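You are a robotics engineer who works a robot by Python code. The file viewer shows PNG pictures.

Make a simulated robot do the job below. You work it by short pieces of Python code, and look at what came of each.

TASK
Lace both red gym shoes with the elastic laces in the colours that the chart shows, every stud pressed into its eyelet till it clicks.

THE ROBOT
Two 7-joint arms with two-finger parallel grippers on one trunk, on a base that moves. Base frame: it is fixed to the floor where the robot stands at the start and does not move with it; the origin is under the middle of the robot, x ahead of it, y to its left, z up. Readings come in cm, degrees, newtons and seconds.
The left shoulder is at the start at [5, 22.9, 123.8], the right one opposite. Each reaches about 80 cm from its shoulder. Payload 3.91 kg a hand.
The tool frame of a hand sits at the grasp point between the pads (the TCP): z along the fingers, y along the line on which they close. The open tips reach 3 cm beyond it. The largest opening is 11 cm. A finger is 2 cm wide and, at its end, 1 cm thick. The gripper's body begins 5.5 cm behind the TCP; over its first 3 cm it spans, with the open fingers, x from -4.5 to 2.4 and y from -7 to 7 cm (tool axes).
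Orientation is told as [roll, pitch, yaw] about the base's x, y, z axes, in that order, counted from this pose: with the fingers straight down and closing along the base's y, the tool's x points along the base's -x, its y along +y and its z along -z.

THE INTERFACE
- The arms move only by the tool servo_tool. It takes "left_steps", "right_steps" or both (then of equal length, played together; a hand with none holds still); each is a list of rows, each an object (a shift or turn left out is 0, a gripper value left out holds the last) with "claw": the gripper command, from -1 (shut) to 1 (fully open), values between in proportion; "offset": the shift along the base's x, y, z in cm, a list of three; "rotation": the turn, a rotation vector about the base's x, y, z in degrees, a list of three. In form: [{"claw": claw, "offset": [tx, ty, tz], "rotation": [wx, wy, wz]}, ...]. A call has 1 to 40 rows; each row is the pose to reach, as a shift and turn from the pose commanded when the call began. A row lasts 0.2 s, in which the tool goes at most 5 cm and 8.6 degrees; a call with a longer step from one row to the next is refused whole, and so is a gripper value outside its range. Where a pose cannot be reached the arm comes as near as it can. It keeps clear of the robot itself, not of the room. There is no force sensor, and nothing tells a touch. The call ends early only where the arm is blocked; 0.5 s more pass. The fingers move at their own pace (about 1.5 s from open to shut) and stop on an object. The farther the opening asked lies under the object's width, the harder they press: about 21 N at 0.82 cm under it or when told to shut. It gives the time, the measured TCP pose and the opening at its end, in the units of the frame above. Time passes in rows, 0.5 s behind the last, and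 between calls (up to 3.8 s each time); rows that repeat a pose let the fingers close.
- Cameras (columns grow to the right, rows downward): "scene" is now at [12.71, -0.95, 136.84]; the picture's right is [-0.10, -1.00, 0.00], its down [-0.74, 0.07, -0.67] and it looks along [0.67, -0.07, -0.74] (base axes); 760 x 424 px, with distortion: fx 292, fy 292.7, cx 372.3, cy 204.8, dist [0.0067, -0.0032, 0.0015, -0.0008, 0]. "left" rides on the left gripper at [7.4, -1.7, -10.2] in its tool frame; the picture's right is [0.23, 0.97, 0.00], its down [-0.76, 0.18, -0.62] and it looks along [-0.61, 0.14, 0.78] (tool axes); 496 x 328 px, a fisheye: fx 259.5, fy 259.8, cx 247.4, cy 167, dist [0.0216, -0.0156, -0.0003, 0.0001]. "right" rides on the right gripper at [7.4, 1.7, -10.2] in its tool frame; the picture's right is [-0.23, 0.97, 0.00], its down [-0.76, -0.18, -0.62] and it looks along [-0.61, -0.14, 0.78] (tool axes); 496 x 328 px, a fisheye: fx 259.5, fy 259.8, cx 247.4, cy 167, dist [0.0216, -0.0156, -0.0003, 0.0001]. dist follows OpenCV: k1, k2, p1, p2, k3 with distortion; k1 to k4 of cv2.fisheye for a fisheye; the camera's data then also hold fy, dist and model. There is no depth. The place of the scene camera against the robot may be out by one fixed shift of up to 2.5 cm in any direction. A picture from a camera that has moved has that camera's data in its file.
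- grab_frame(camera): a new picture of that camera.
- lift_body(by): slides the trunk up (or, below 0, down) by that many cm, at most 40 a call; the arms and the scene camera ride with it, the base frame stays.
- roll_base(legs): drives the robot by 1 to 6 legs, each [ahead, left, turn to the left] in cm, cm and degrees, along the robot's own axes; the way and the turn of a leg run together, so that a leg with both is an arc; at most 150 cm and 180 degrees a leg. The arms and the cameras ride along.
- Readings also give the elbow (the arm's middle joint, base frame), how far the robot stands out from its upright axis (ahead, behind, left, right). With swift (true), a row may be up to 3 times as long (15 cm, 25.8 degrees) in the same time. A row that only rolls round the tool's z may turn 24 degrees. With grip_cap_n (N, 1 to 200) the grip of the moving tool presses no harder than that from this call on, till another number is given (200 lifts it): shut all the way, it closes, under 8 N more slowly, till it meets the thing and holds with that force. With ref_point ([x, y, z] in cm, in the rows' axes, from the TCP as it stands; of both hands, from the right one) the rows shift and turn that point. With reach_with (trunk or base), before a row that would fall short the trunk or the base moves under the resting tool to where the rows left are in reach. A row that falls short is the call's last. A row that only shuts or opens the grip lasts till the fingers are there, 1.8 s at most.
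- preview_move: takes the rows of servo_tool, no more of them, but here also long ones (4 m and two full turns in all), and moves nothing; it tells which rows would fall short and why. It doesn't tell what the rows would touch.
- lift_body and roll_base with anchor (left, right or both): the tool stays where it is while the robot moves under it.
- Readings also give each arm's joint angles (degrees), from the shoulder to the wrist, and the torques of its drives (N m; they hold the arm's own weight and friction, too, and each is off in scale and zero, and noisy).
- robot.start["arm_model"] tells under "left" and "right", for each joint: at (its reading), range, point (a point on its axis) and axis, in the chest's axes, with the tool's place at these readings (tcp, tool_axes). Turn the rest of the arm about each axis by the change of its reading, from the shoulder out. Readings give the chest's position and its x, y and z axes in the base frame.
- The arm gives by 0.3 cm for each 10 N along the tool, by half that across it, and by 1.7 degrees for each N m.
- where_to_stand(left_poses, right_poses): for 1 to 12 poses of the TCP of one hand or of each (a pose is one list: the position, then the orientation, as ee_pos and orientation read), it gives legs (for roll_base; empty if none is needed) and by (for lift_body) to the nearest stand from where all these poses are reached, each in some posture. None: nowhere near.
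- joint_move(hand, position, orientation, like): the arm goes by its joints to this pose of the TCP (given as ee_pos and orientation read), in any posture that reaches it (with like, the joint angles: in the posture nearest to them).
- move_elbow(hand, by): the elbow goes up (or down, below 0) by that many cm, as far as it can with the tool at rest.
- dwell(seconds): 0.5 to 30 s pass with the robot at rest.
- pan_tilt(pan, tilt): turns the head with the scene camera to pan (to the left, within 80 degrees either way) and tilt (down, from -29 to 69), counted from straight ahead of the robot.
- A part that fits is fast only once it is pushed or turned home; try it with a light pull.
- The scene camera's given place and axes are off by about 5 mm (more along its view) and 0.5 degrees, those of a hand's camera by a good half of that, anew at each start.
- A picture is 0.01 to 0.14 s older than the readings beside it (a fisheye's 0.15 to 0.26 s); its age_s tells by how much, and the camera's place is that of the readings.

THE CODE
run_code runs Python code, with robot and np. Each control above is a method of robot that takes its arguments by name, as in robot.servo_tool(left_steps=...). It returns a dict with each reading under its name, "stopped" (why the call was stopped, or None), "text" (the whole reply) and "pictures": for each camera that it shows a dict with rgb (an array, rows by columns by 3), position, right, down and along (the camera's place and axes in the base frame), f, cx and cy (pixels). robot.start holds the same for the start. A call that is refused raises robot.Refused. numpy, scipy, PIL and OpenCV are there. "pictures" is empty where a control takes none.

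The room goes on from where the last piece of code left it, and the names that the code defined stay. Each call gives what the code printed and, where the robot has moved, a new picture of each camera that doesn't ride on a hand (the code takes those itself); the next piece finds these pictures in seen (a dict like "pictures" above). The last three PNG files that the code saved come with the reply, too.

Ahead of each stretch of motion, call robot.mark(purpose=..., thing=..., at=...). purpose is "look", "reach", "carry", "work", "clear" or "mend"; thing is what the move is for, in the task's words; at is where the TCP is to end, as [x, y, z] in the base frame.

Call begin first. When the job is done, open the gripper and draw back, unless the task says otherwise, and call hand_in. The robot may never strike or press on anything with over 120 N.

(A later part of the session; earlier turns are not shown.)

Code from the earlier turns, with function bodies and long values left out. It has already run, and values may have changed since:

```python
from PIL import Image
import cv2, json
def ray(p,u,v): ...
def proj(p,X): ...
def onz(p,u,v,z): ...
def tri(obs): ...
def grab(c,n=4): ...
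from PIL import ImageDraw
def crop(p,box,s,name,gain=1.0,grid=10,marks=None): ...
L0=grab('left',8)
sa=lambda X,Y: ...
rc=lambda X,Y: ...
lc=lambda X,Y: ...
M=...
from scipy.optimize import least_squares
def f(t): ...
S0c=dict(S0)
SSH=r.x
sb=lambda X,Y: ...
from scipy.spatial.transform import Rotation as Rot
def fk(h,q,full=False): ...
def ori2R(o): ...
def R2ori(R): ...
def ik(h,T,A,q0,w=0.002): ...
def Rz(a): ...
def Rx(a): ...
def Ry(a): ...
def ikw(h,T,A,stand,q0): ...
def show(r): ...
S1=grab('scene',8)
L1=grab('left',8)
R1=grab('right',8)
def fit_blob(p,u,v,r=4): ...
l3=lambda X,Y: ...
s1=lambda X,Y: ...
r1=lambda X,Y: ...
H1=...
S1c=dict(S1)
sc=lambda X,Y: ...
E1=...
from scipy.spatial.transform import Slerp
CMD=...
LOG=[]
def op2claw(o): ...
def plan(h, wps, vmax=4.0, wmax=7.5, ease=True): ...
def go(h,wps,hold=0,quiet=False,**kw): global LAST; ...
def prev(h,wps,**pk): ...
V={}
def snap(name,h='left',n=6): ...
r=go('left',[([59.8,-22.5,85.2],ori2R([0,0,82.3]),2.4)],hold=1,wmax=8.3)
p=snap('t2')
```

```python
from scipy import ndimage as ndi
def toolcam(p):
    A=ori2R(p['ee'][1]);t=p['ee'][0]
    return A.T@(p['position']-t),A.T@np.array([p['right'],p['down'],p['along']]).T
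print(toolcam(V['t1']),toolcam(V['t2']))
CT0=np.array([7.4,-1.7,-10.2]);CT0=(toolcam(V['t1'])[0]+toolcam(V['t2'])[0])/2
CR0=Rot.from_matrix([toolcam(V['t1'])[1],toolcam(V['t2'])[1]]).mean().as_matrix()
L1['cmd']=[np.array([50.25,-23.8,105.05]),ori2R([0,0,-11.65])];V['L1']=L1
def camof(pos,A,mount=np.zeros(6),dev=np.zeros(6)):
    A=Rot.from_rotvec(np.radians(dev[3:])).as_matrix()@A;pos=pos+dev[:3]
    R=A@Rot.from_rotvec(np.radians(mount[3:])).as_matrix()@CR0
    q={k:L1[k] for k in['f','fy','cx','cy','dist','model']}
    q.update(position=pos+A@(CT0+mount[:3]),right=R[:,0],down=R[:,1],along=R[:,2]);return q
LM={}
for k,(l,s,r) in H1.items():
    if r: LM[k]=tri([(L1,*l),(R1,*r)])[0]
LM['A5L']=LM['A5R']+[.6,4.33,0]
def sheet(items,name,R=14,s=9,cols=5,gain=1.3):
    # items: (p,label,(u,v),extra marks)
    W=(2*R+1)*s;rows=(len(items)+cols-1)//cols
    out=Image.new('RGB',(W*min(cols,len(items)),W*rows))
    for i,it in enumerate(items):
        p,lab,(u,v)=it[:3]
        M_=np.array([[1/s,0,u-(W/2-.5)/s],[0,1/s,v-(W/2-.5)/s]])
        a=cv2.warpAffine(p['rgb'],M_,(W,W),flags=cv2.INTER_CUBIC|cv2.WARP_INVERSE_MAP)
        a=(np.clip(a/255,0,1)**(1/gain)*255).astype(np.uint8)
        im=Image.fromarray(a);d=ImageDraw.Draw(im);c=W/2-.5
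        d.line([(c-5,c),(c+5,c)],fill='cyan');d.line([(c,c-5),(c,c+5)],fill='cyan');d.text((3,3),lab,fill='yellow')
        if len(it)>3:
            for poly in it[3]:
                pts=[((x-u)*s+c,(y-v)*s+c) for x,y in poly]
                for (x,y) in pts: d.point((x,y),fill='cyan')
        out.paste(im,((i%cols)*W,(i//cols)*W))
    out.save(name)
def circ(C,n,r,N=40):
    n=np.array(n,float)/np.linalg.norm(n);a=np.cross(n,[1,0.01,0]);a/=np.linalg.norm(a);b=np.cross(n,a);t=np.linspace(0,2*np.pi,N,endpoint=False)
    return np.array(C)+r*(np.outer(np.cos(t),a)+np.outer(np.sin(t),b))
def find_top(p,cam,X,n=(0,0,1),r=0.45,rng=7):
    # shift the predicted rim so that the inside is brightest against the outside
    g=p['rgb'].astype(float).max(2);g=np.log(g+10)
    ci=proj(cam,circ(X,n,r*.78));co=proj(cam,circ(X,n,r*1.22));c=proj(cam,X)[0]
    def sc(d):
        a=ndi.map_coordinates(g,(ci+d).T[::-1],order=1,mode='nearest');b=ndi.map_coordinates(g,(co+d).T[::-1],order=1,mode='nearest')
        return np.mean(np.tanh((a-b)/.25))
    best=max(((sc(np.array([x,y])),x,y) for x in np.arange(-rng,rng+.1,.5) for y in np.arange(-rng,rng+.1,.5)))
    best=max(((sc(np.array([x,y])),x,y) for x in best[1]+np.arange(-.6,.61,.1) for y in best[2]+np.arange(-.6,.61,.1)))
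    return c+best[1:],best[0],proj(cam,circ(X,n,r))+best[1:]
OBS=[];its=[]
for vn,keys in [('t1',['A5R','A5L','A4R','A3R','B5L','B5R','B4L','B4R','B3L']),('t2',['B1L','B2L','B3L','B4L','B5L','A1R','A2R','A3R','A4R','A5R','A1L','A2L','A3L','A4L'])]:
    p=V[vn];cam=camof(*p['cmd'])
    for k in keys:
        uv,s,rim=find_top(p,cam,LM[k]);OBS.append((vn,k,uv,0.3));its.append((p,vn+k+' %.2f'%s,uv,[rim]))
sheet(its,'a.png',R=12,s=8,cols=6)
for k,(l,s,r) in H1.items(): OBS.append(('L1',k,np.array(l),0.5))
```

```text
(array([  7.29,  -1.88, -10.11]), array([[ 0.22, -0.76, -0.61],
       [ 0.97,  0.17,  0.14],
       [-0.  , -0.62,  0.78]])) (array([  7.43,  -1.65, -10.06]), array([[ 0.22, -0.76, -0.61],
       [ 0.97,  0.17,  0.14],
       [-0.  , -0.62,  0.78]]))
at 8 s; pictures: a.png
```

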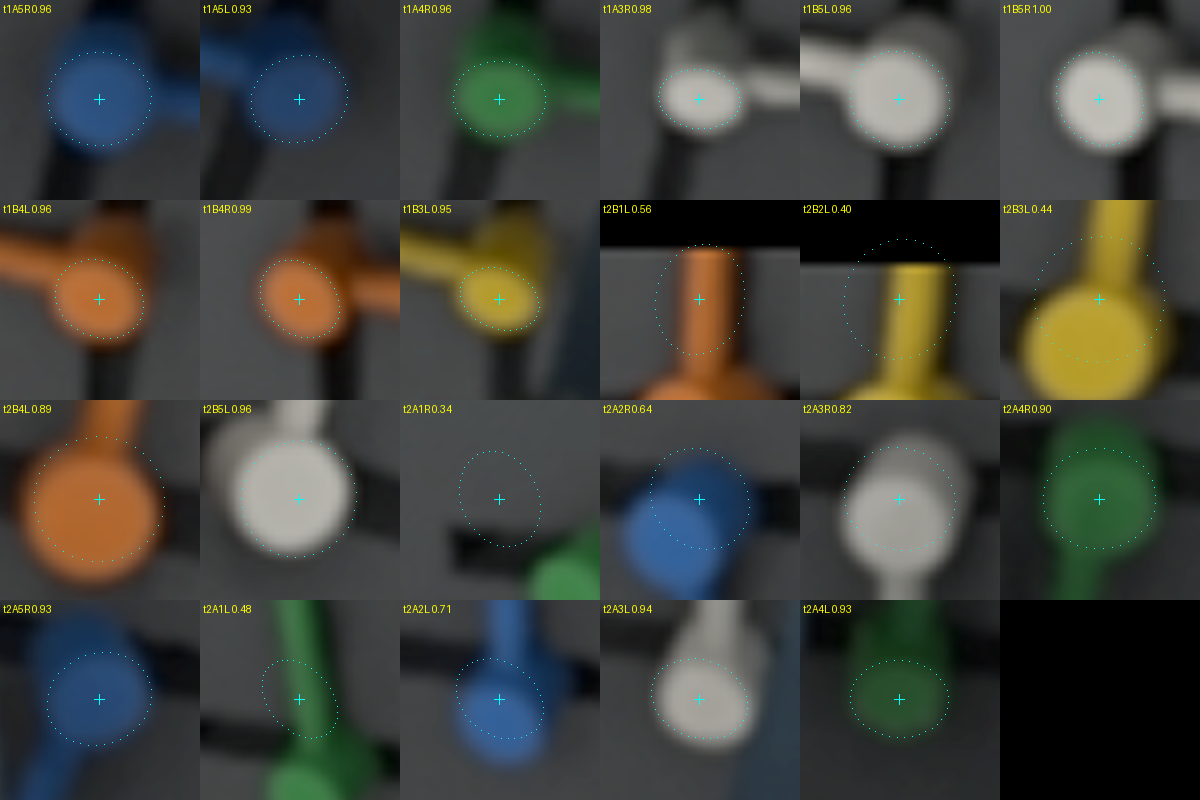

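```python
t6=lambda X,Y:(130+X/6-.5,20+Y/6-.5)
man={'B1L':l3(203,70),'B2L':l3(372,68),'B3L':l3(574,82),'B4L':l3(793,117),'B5L':l3(997,169),'A1R':l3(220,302),'A2R':l3(372,317),'A3R':l3(548,341),'A4R':l3(736,369),'A5R':l3(915,401),'A1L':l3(245,450),'A2L':l3(383,470),'A3L':l3(538,495),'A4L':l3(704,521)}
cam=camof(*V['t2']['cmd'])
print(V['t2']['position'],cam['position'],V['t2']['right'],cam['right'])
for k,uv in man.items(): print(k,np.array(uv)-proj(cam,LM[k])[0],np.array(uv)-proj(V['t2'],LM[k])[0],onz(V['t2'],*uv,80.45),LM[k])
def pnp(vn,obs):
    def f(d): return np.concatenate([proj(camof(*V[vn]['cmd'],dev=d),LM[k])[0]-uv for k,uv in obs])
    r=least_squares(f,np.zeros(6));print(vn,r.x,np.abs(r.fun).max())
pnp('t2',list(man.items()));pnp('t1',[(k,uv) for v,k,uv,s in OBS if v=='t1']);pnp('L1',[(k,uv) for v,k,uv,s in OBS if v=='L1'])
```

```text
[ 60.44 -29.92  95.2 ] [ 60.56 -30.03  95.29] [-1.  -0.1  0. ] [-1.   -0.09  0.  ]
B1L [-2.89 17.55] [-0.55 19.8 ] [ 71.48 -28.5   80.45] [ 71.3  -29.79  80.47]
B2L [-4.21 15.56] [-1.69 17.93] [ 67.38 -28.1   80.45] [ 67.25 -29.17  80.42]
B3L [-7.8  13.63] [-5.42 16.04] [ 63.33 -27.72  80.45] [ 63.06 -28.65  80.47]
B4L [-8.81  9.52] [-6.95 11.71] [ 59.25 -27.34  80.45] [ 58.96 -28.06  80.47]
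B5L [-8.89  6.17] [-7.72  7.91] [ 55.18 -26.92  80.45] [ 54.82 -27.49  80.46]
A1R [ 1.93 13.98] [ 4.55 15.9 ] [ 72.06 -23.01  80.45] [ 72.15 -24.25  80.47]
A2R [-0.35 12.36] [ 2.39 14.23] [ 67.94 -22.63  80.45] [ 67.98 -23.66  80.43]
A3R [-1.37 10.69] [ 1.23 12.39] [ 63.87 -22.21  80.45] [ 63.93 -23.08  80.44]
A4R [-3.8  8.1] [-1.63  9.52] [ 59.8  -21.85  80.45] [ 59.76 -22.53  80.43]
A5R [-4.48  4.77] [-2.86  5.81] [ 55.74 -21.47  80.45] [ 55.63 -21.91  80.4 ]
A1L [ 3.21 11.66] [ 5.85 13.27] [ 72.53 -18.72  80.45] [ 72.78 -19.92  80.38]
A2L [2.27 9.91] [ 4.97 11.37] [ 68.39 -18.39  80.45] [ 68.69 -19.32  80.32]
A3L [0.15 7.94] [2.74 9.17] [ 64.33 -17.97  80.45] [ 64.5  -18.76  80.41]
A4L [-0.32  6.44] [1.95 7.38] [ 60.2  -17.54  80.45] [ 60.39 -18.17  80.38]
t2 [-0.19 -0.64  0.17 -0.43  0.19 -2.16] 0.7676528408861998
t1 [-0.09 -0.29  0.06  0.38  0.96  0.21] 0.5158111515312953
L1 [ 0.33 -0.3   0.31  0.33  1.08  0.26] 0.18209764355233915
at 8 s; pictures: none, as the robot has not moved
```

```python
r=robot.grab_frame(camera='left');print(r['text']);print({k:v for k,v in r['pictures']['left'].items() if k!='rgb'})
p=snap('t2b')
print(np.abs(p['rgb'].astype(float)-V['t2']['rgb']).mean())
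crop(p,(0,0,496,328),3,'b.png',1.2,grid=20,marks=list(man.values()))
```

```text
taken
{'position': array([ 60.44, -29.92,  95.2 ]), 'right': array([-1. , -0.1,  0. ]), 'down': array([-0.07,  0.78,  0.62]), 'along': array([-0.06,  0.62, -0.78]), 'f': 259.5, 'cx': 247.4, 'cy': 167.0, 'fy': 259.8, 'dist': array([ 0.02, -0.02, -0.  ,  0.  ]), 'model': 'fisheye', 'age_s': 0.221}
1.6719241738788355
at 8 s; pictures: b.png
```

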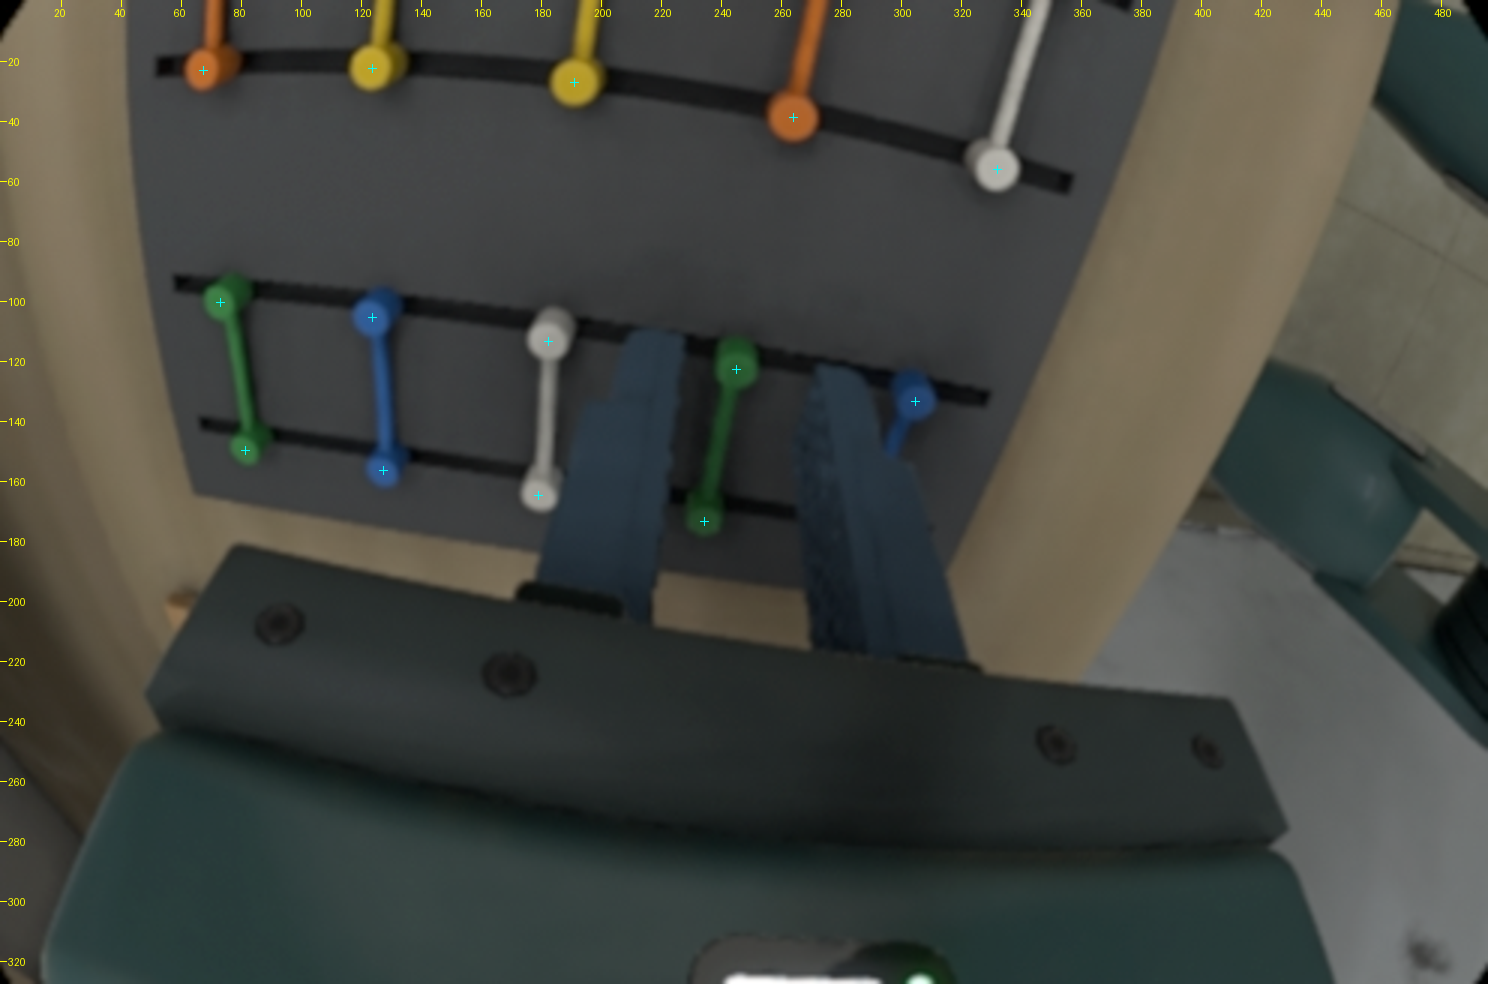

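```python
r=robot.dwell(seconds=0.5);LAST=r;show(r)
p=snap('t2b');print(p['position'],p['right'],p['age_s'])
crop(p,(0,0,496,328),3,'b.png',1.2,grid=20,marks=list(man.values()))
```

```text
stopped None
time 8.8
left_ee_pos [59.74, -22.33, 85.13]
left_orientation [0.1, 0.0, 82.2]
left_opening 2.5
left_joint angles [106.6, 17.3, -127.8, 98.2, -76.2, 56.4, -14.8]
left_joint torques [13.28, 0.79, 5.09, -0.79, -0.18, -0.08, 0.02]
left_elbow [54.82, 2.4, 120.54]
right_ee_pos [47.51, -56.16, 101.33]
right_orientation [0.0, 0.0, -11.6]
robot x, y, heading [15.09, -20.44, -11.7]
chest position [15.13, -20.62, 112.83]
trunk travel left (down, up) [-34.8, 15.5]
[ 60.56 -30.08  95.33] [-1.   -0.09  0.  ] 0.233
at 9 s; pictures: scene, b.png
```

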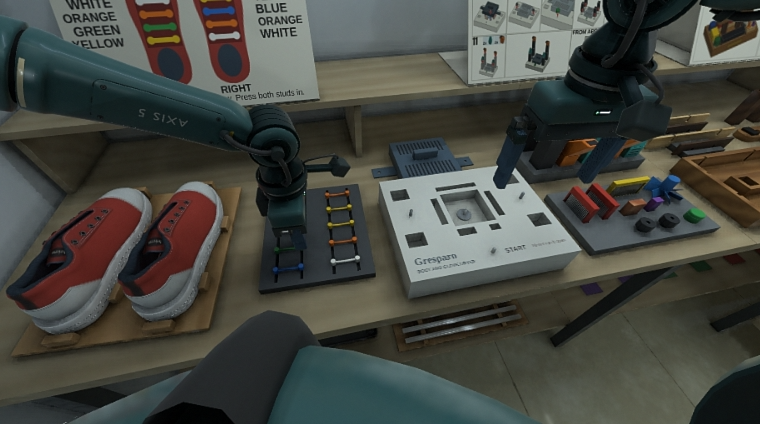

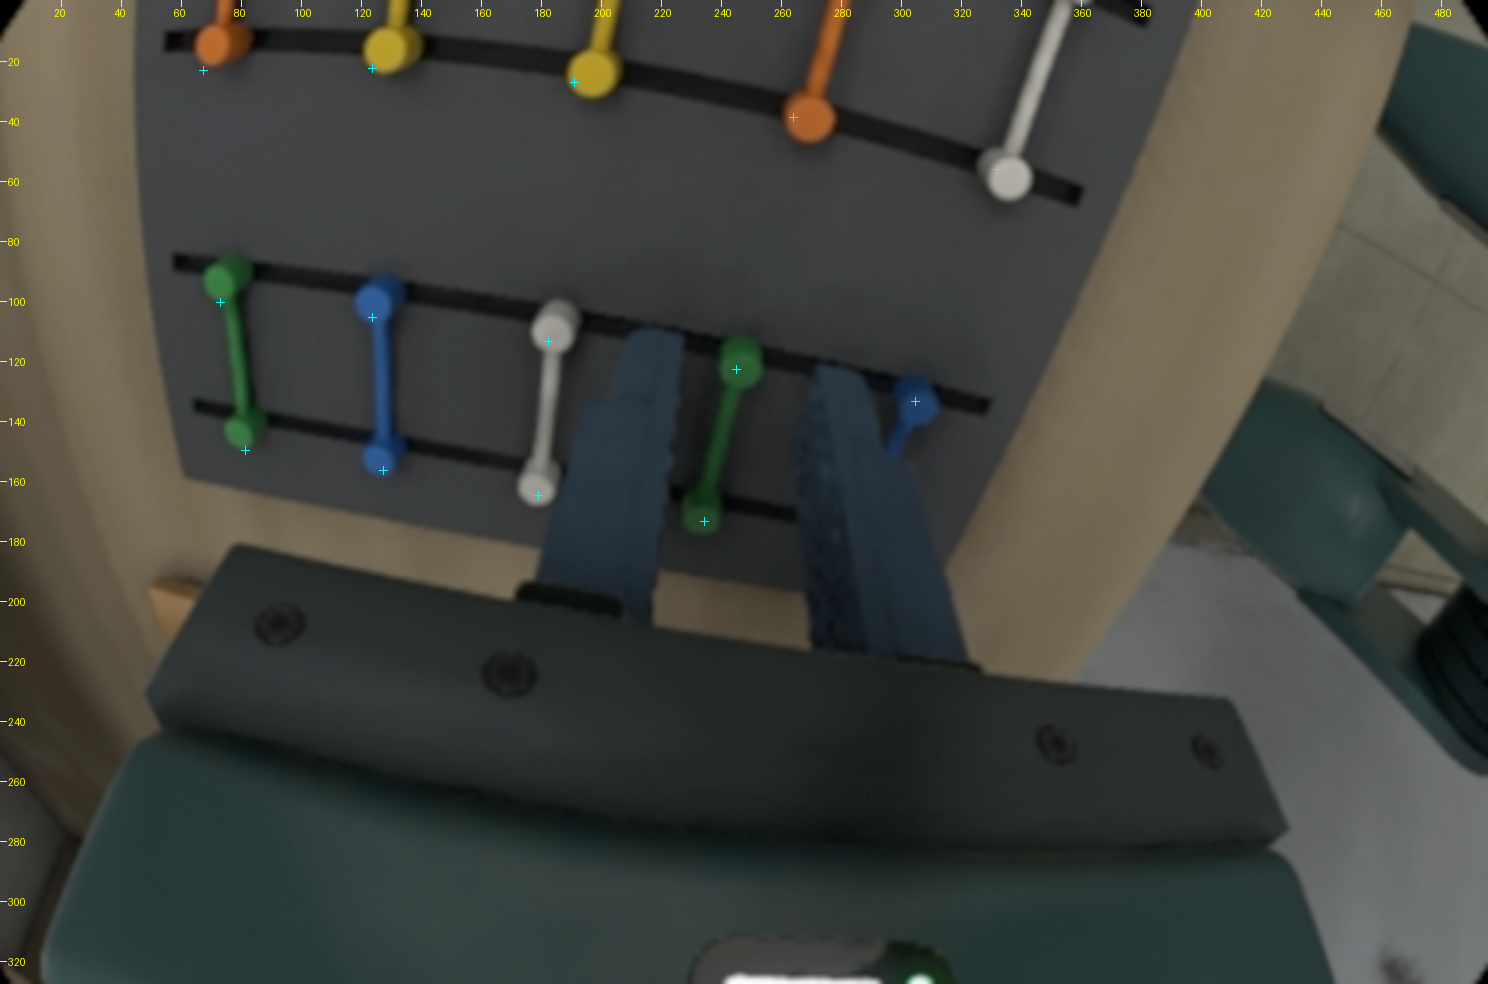

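```python
man={'B1L':l3(212,46),'B2L':l3(385,50),'B3L':l3(591,74),'B4L':l3(809,118),'B5L':l3(1009,178),'A1R':l3(219,284),'A2R':l3(373,304),'A3R':l3(552,333),'A4R':l3(741,368),'A5R':l3(917,408),'A1L':l3(239,433),'A2L':l3(378,459),'A3L':l3(536,489),'A4L':l3(701,517)}
OBS=[o for o in OBS if o[0]!='t2'];its=[]
p=V['t2b'];cam=camof(*p['cmd'])
for k,uv0 in man.items():
    uv,s,rim=find_top(p,cam,onz(cam,*uv0,80.45),r=.47,rng=1);OBS.append(('t2b',k,uv,0.3));its.append((p,k+' %.2f'%s,uv,[rim]))
sheet(its,'a.png',R=12,s=8,cols=7)
L0['cmd']=[np.array([35.12,4.14,116.09]),ori2R([0,0,0])];V['L0']=L0
for n,l,r,s in M[:9]: OBS.append(('L0',n,np.array(l),0.5))
SIG={'L0':[.2,.2,.1,.1,.1,.2],'L1':[.08,.08,.3,.15,.15,.15],'t1':[.12,.12,.4,.2,.2,.3]}
DEFS=[.06,.06,.06,.12,.12,.15]
MOUNT=np.zeros(6);DEV={}
FING=[]  # (tool point, uv, sigma)
def bundle(extra=None,verbose=True):
    global MOUNT
    vs=sorted({o[0] for o in OBS});ks=sorted({o[1] for o in OBS})
    by={v:[o for o in OBS if o[0]==v] for v in vs}
    def un(x): return x[:6],{v:x[6+6*i:12+6*i] for i,v in enumerate(vs)},{k:x[6+6*len(vs)+3*i:9+6*len(vs)+3*i] for i,k in enumerate(ks)}
    def f(x):
        m,dv,lm=un(x);res=[m/np.array([.25,.25,.25,.4,.4,.4])]
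        for v in vs:
            c=camof(*V[v]['cmd'],m,dv[v]);res.append(dv[v]/np.array(SIG.get(v,DEFS)))
            res.append(((proj(c,[lm[o[1]] for o in by[v]])-np.array([o[2] for o in by[v]]))/np.array([o[3] for o in by[v]])[:,None]).ravel())
        c=camof(np.zeros(3),np.eye(3),m)
        for X,uv,s in FING: res.append((proj(c,X)[0]-uv)/s)
        res.append(np.concatenate([(lm[k]-LM[k])/3 for k in ks]))
        if extra: res.append(extra(lm))
        return np.concatenate(res)
    x0=np.concatenate([MOUNT]+[DEV.get(v,np.zeros(6)) for v in vs]+[LM[k] for k in ks])
    r=least_squares(f,x0,loss='soft_l1',f_scale=2);m,dv,lm=un(r.x)
    cov=np.linalg.inv(r.jac.T@r.jac)
    MOUNT=m.copy();DEV.update(dv);LM.update({k:v.copy() for k,v in lm.items()})
    if verbose:
        print('mount',m,'sd',np.sqrt(np.diag(cov))[:6],'rms',np.sqrt(np.mean(r.fun**2)))
        for v in vs: print(v,dv[v])
def flat(lm):
    z=np.array([lm[k][2] for k in lm if k[0] in 'AB']);return (z-z.mean())/.03
bundle(flat)
for k in sorted(LM): print(k,LM[k])
c=camof(np.zeros(3),np.eye(3),MOUNT)
mk=[proj(c,[x,y,3])[0] for x in(-1,0,1) for y in (-1.25,1.25,-2.25,2.25)]
crop(p,(190,90,310,170),12,'b.png',1.6,grid=5,marks=mk)
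mk=[proj(c,[x,y,3])[0] for x in(-1,0,1) for y in (-5.5,5.5,-6.5,6.5)]
crop(L0,(120,80,370,180),6,'c.png',1.6,grid=10,marks=mk)
```

```text
mount [ 0.19  0.13 -0.03 -0.12  0.24 -0.12] sd [0.13 0.11 0.24 0.18 0.18 0.3 ] rms 0.25508081545768857
L0 [ 0.03 -0.01  0.01 -0.01 -0.02  0.02]
L1 [ 0.02  0.01 -0.07  0.04 -0.01  0.02]
t1 [-0.06  0.   -0.21  0.05  0.08 -0.05]
t2b [-0.   -0.01  0.   -0.01 -0.01 -0.01]
A1L [ 72.73 -19.48  80.26]
A1R [ 72.12 -23.82  80.26]
A2L [ 68.56 -18.88  80.25]
A2R [ 67.98 -23.25  80.25]
A3L [ 64.41 -18.31  80.25]
A3R [ 63.82 -22.66  80.24]
A4L [ 60.21 -17.73  80.26]
A4R [ 59.6  -22.07  80.26]
A5L [ 56.08 -17.13  80.26]
A5R [ 55.46 -21.47  80.25]
B1L [ 71.32 -29.34  80.26]
B1R [ 70.76 -33.63  80.25]
B2L [ 67.14 -28.74  80.25]
B2R [ 66.52 -33.1   80.25]
B3L [ 62.97 -28.17  80.27]
B3R [ 62.39 -32.51  80.26]
B4L [ 58.84 -27.59  80.25]
B4R [ 58.22 -31.92  80.25]
B5L [ 54.69 -27.    80.25]
B5R [ 54.06 -31.33  80.25]
at 9 s; pictures: a.png, b.png, c.png
```

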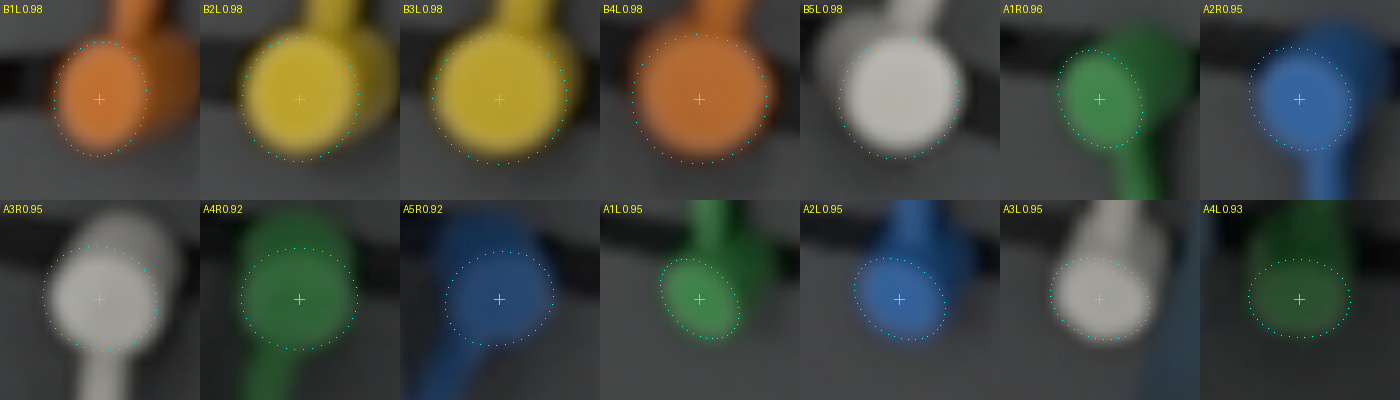

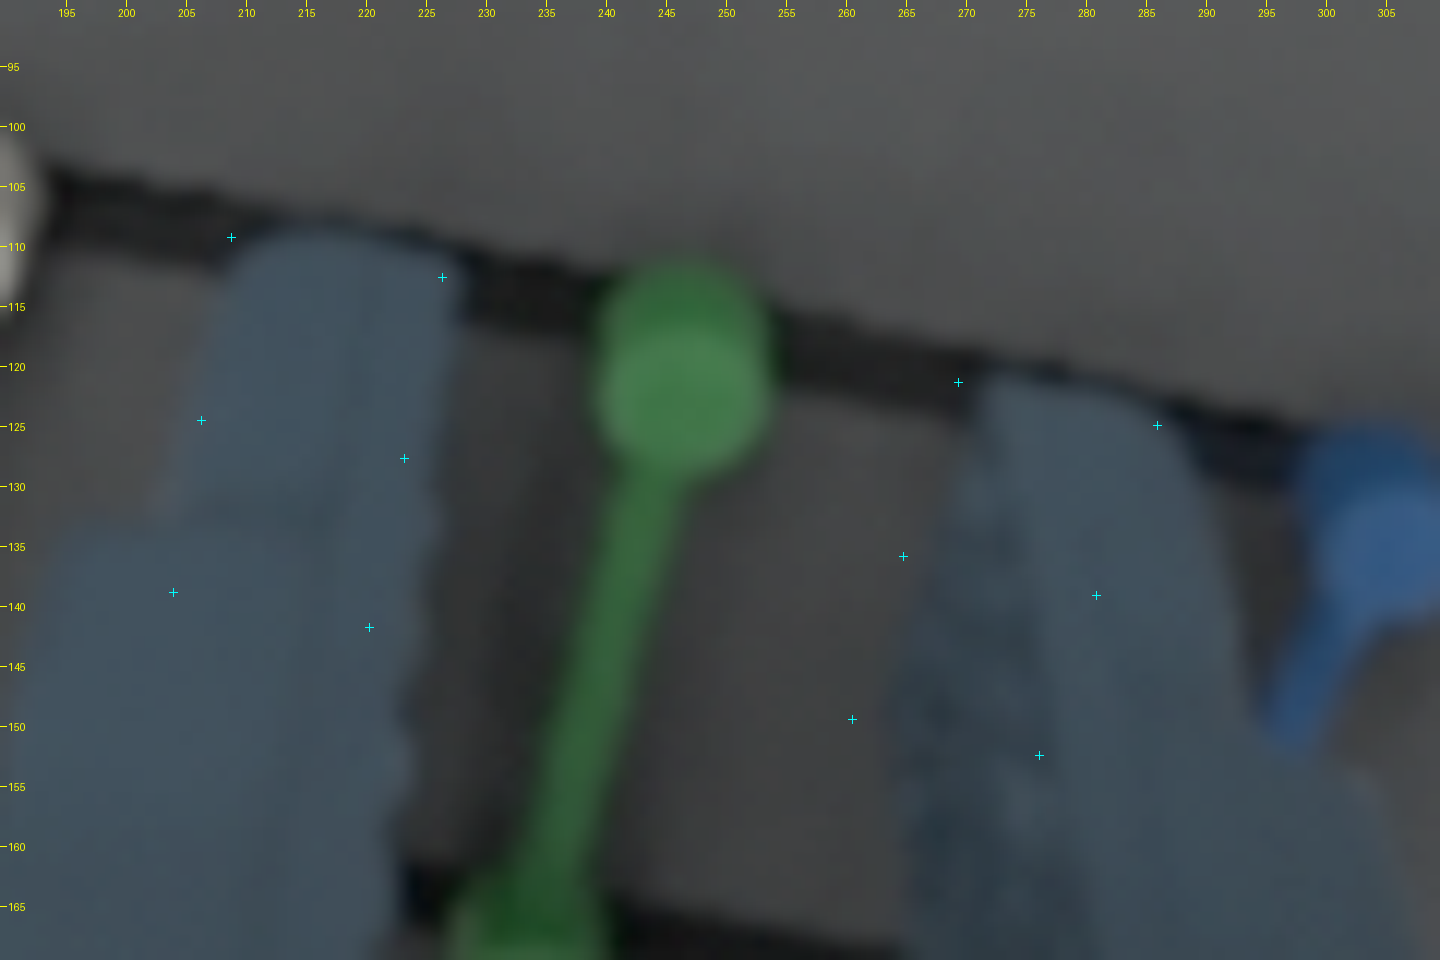

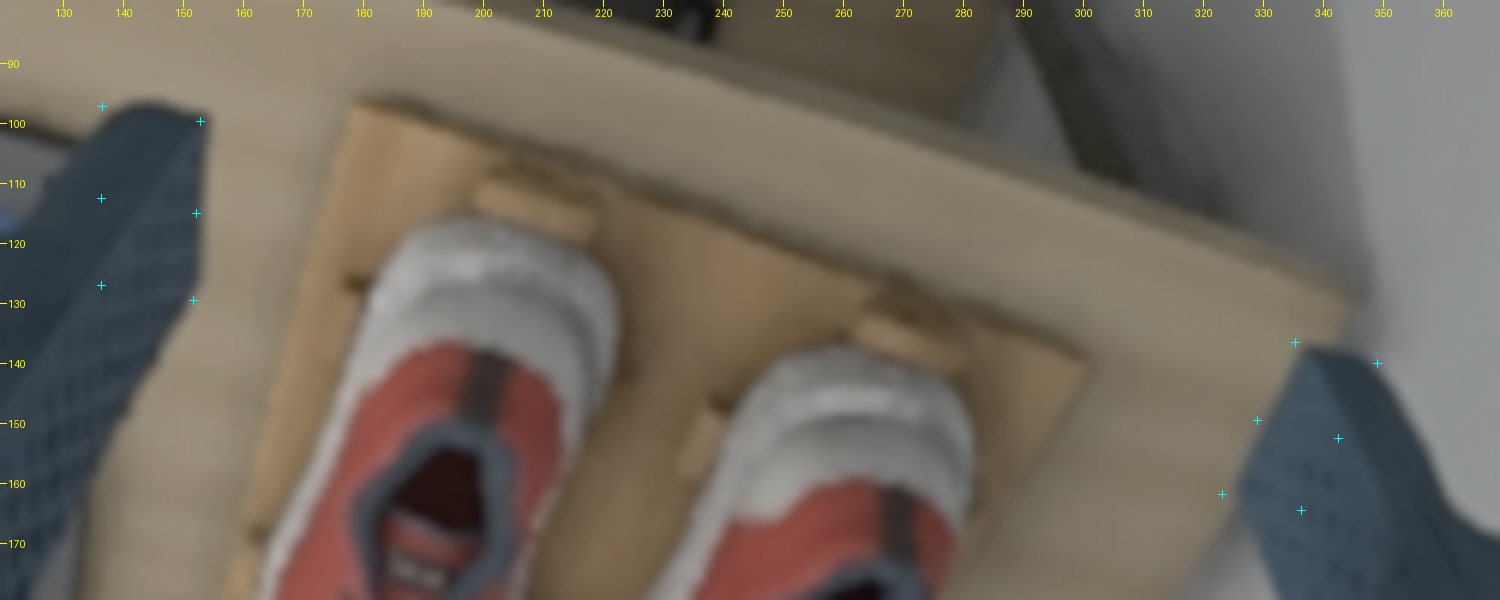

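```python
FING=[([1,-1.25,3],(228.3,110.8),.6),([1,1.25,3],(271.5,120.3),.6),([1,-5.5,3],(154.5,98.3),.6),([-1,-5.5,3],(152.6,128),.9),([1,5.5,3],(336.8,136.8),.6),([-1,5.5,3],(325.3,161.5),.9)]
bundle(flat)
c=camof(np.zeros(3),np.eye(3),MOUNT)
for X,uv,s in FING: print(proj(c,X)[0]-uv)
print(LM['A4R'],LM['A4L'])
ZT=np.mean([LM[k][2] for k in LM]);print(ZT)
# head height from side outline
p=V['t2b'];cam=camof(*p['cmd'],MOUNT,DEV['t2b'])
sheet([(p,k,proj(cam,LM[k])[0],[proj(cam,circ(LM[k]-[0,0,h],[0,0,1],.45)) for h in (0,0.9)]) for k in ['B1L','A1R','A2R','A3R','A4R','A3L']],'a.png',R=14,s=12,cols=3,gain=1.6)
```

```text
mount [ 0.08  0.   -0.01 -0.14  0.27 -0.44] sd [0.05 0.05 0.06 0.16 0.17 0.19] rms 0.2979581402237501
L0 [-0.04 -0.05  0.01 -0.02 -0.   -0.03]
L1 [ 0.05  0.05 -0.08  0.09 -0.04  0.04]
t1 [-0.05  0.09 -0.21  0.08  0.08 -0.03]
t2b [-0.01 -0.05  0.   -0.02 -0.02 -0.01]
[-0.12  0.64]
[-0.24  0.21]
[-0.09 -0.22]
[0.33 0.22]
[ 0.24 -0.64]
[-0.7  -0.02]
[ 59.68 -22.04  80.27] [ 60.26 -17.7   80.27]
80.26392577609305
at 9 s; pictures: a.png
```

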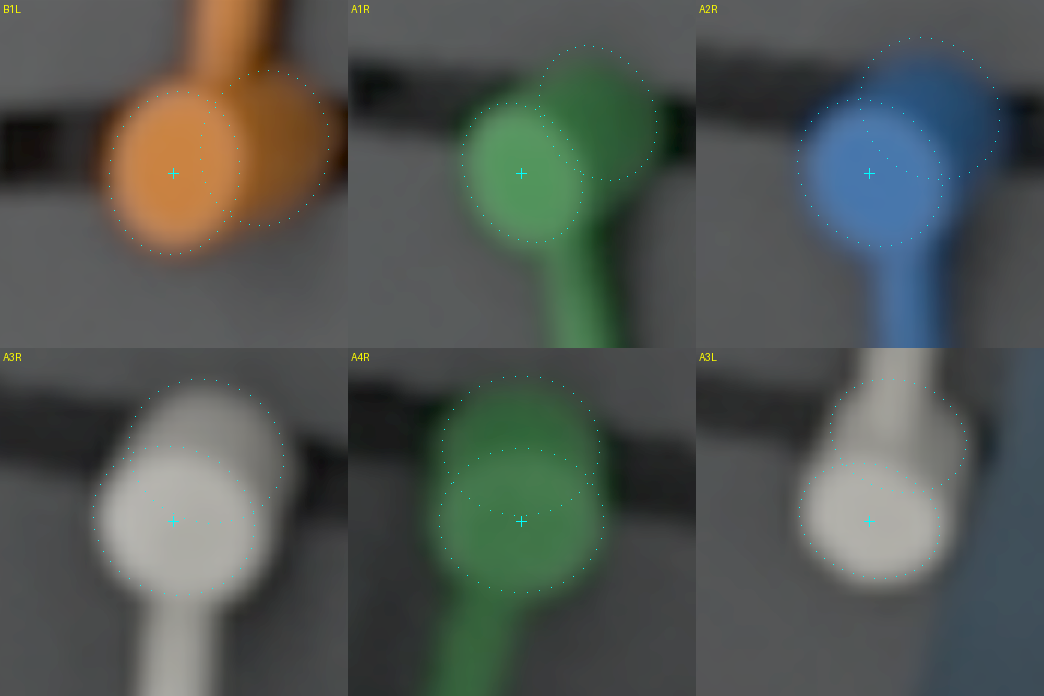

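```python
YT=-7.95
AT=ori2R([0,0,90+YT])
X=LM['A4R'].copy();G=np.array([X[0],X[1],ZT+3-0.55])
robot.mark(purpose='reach',thing='green lace',at=G.tolist())
go('left',[(G+[0,0,1.0],AT,2.0),(G,AT,1.8,.3)],hold=0)
go('left',[(G,AT,0)],hold=1)
p=snap('g1')
robot.mark(purpose='carry',thing='green lace',at=(G+[0,0,6]).tolist())
go('left',[(G+[0,0,1.2],AT,None,.2),(G+[0,0,6],AT,None,.7)],hold=2)
p2=snap('g2');S2=grab('scene',6);R2=grab('right',6)
crop(p,(200,90,300,200),8,'a.png',1.5);crop(p2,(200,90,300,200),8,'b.png',1.5);crop(S2,(255,200,335,280),10,'c.png',1.4)
```

```text
t 9.7 rows 2 stop None pos [59.65, -21.79, 82.72] err [-0.03  0.25  0.01] [0.01 0.1  0.15] open 1.78 q [103.8, 17.7, -128.6, 97.7, -79.2, 55.0, -14.2] chest z 112.57
t 10.4 rows 2 stop None pos [59.65, -21.78, 82.7] err [-0.03  0.26 -0.01] [0.01 0.1  0.15] open 0.78 q [103.8, 17.7, -128.6, 97.7, -79.2, 55.0, -14.2] chest z 112.57
t 11.8 rows 6 stop None pos [59.6, -21.8, 88.77] err [-0.08  0.24  0.06] [0.01 0.1  0.15] open 0.78 q [110.2, 20.5, -124.3, 100.8, -74.1, 61.2, -15.7] chest z 112.57
at 12 s; pictures: scene, a.png, b.png, c.png
```

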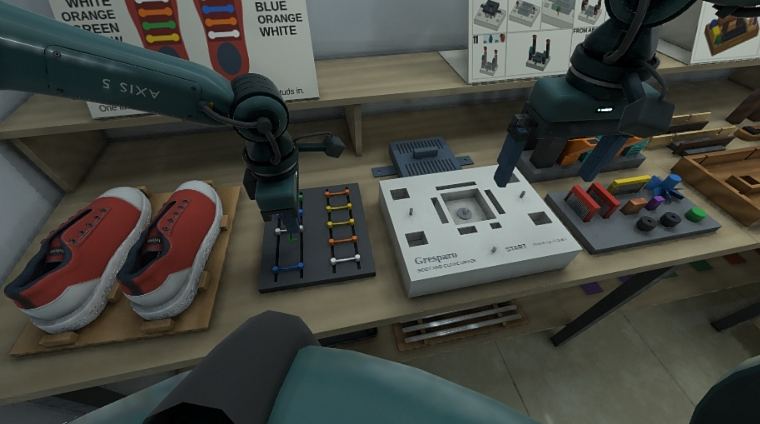

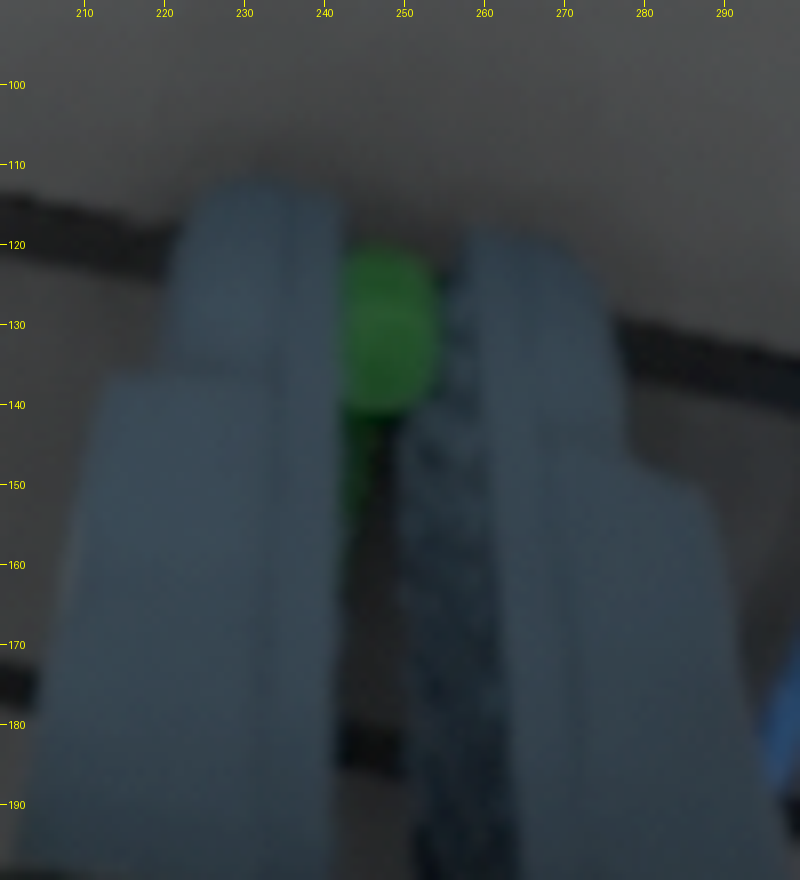

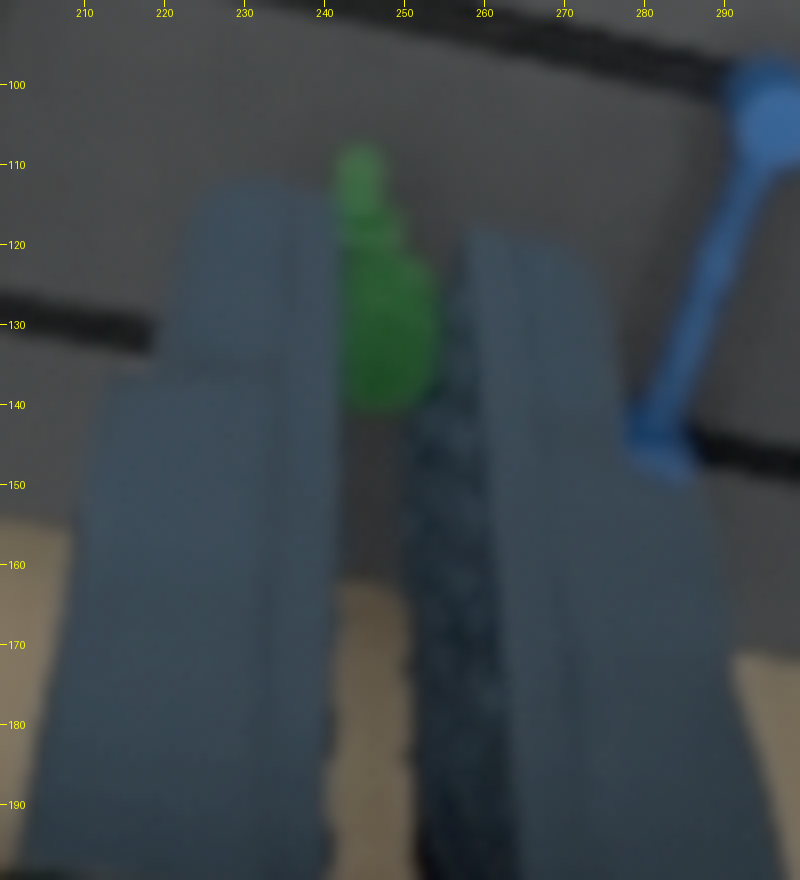

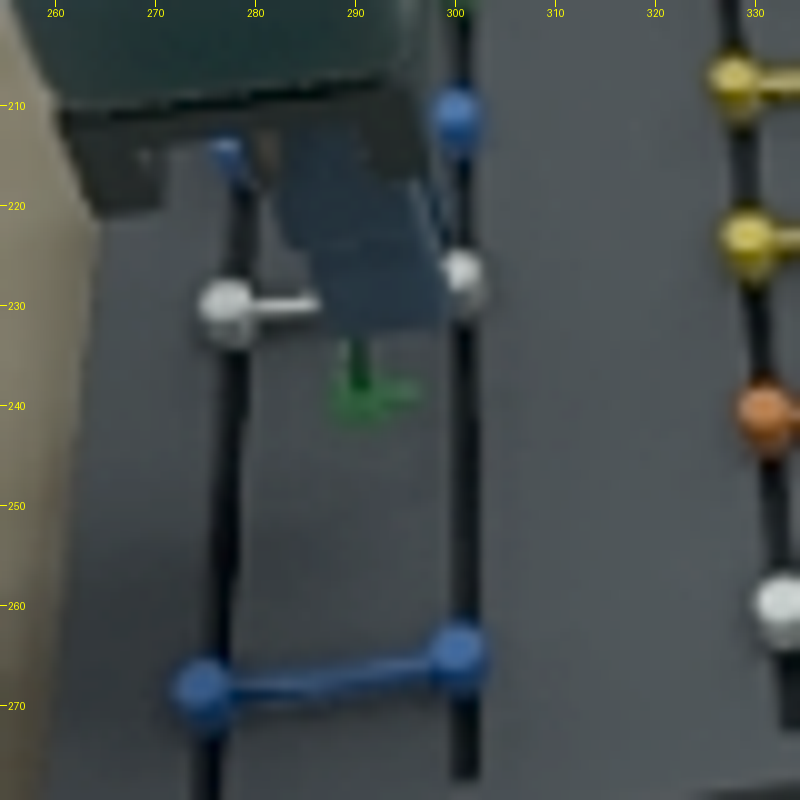

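```python
print('RR5',tri([(S0c,*sb(1088,443)),(S1c,*E1['RR5']),(camof(*L1['cmd'],MOUNT,DEV['L1']),*l3(1163,497))]))
print('RR1',tri([(S0c,*sb(1122,262)),(S1c,*E1['RR1'])]))
print('RL5',tri([(S0c,*sb(890,455)),(L0,*lc(872,680))]))
print(proj(R2,CMD['left'][0]-[0,0,3]))
crop(R2,(416,60,496,180),10,'a.png',1.5)
```

```text
RR5 (array([61.94, -3.92, 89.39]), [0.04, 0.12, 0.15])
RR1 (array([69.68, -5.02, 87.23]), [0.05, 0.05])
RL5 (array([63.14, -0.14, 88.45]), [0.18, 0.18])
[[500.55  75.5 ]]
at 12 s; pictures: a.png
```

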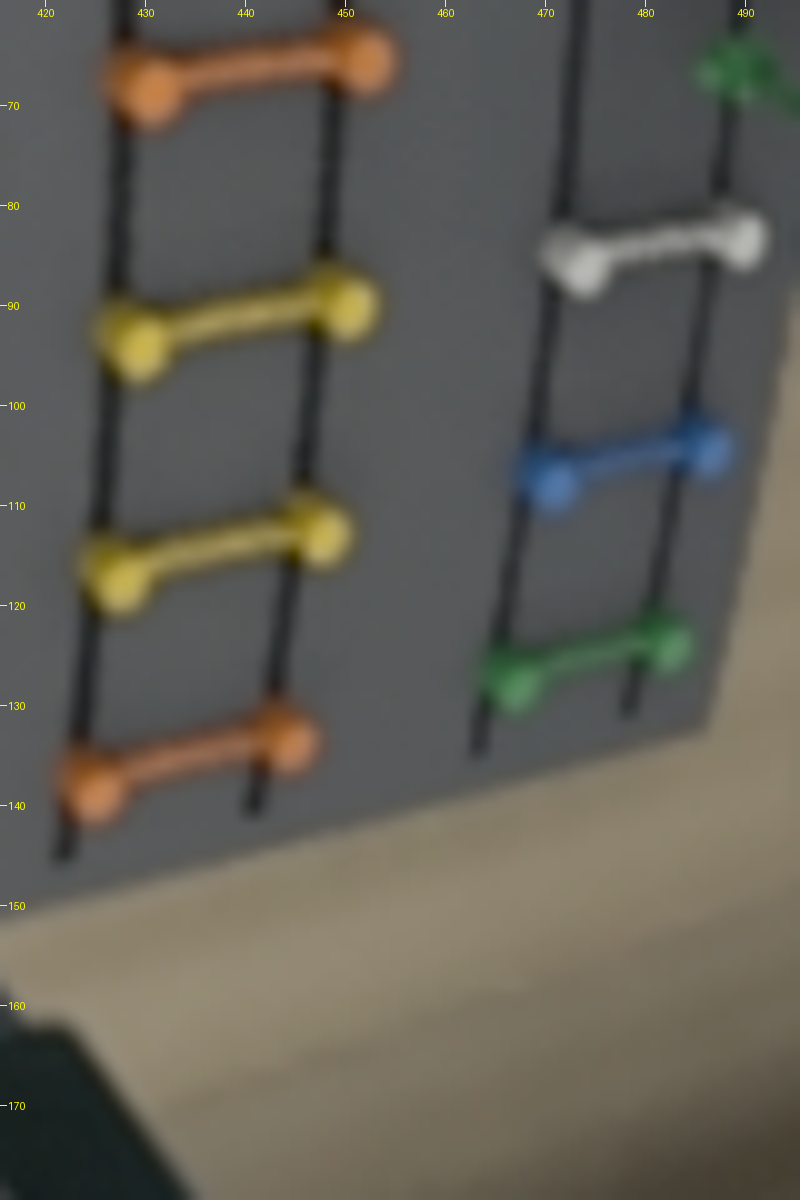

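```python
robot.mark(purpose='carry',thing='green lace',at=[69.5,-2.0,96])
go('left',[([64,-16,95],AT,None),([68,-7,97],AT,None),([69.3,-2.6,96.2],AT,None,.6),([69.5,-2.0,96],AT,None)],hold=2)
p=snap('s1');S3=grab('scene',6)
crop(p,(180,50,400,230),7,'a.png',1.3);crop(p,(0,0,496,328),3,'b.png',1.2,grid=20);crop(S3,(110,130,230,250),8,'c.png',1.4)
```

```text
t 14.7 rows 11 stop None pos [69.53, -1.97, 96.04] err [0.03 0.03 0.04] [0.01 0.1  0.15] open 0.78 q [115.8, 49.3, -123.0, 92.7, -73.6, 77.0, -49.5] chest z 112.82
at 15 s; pictures: scene, a.png, b.png, c.png
```

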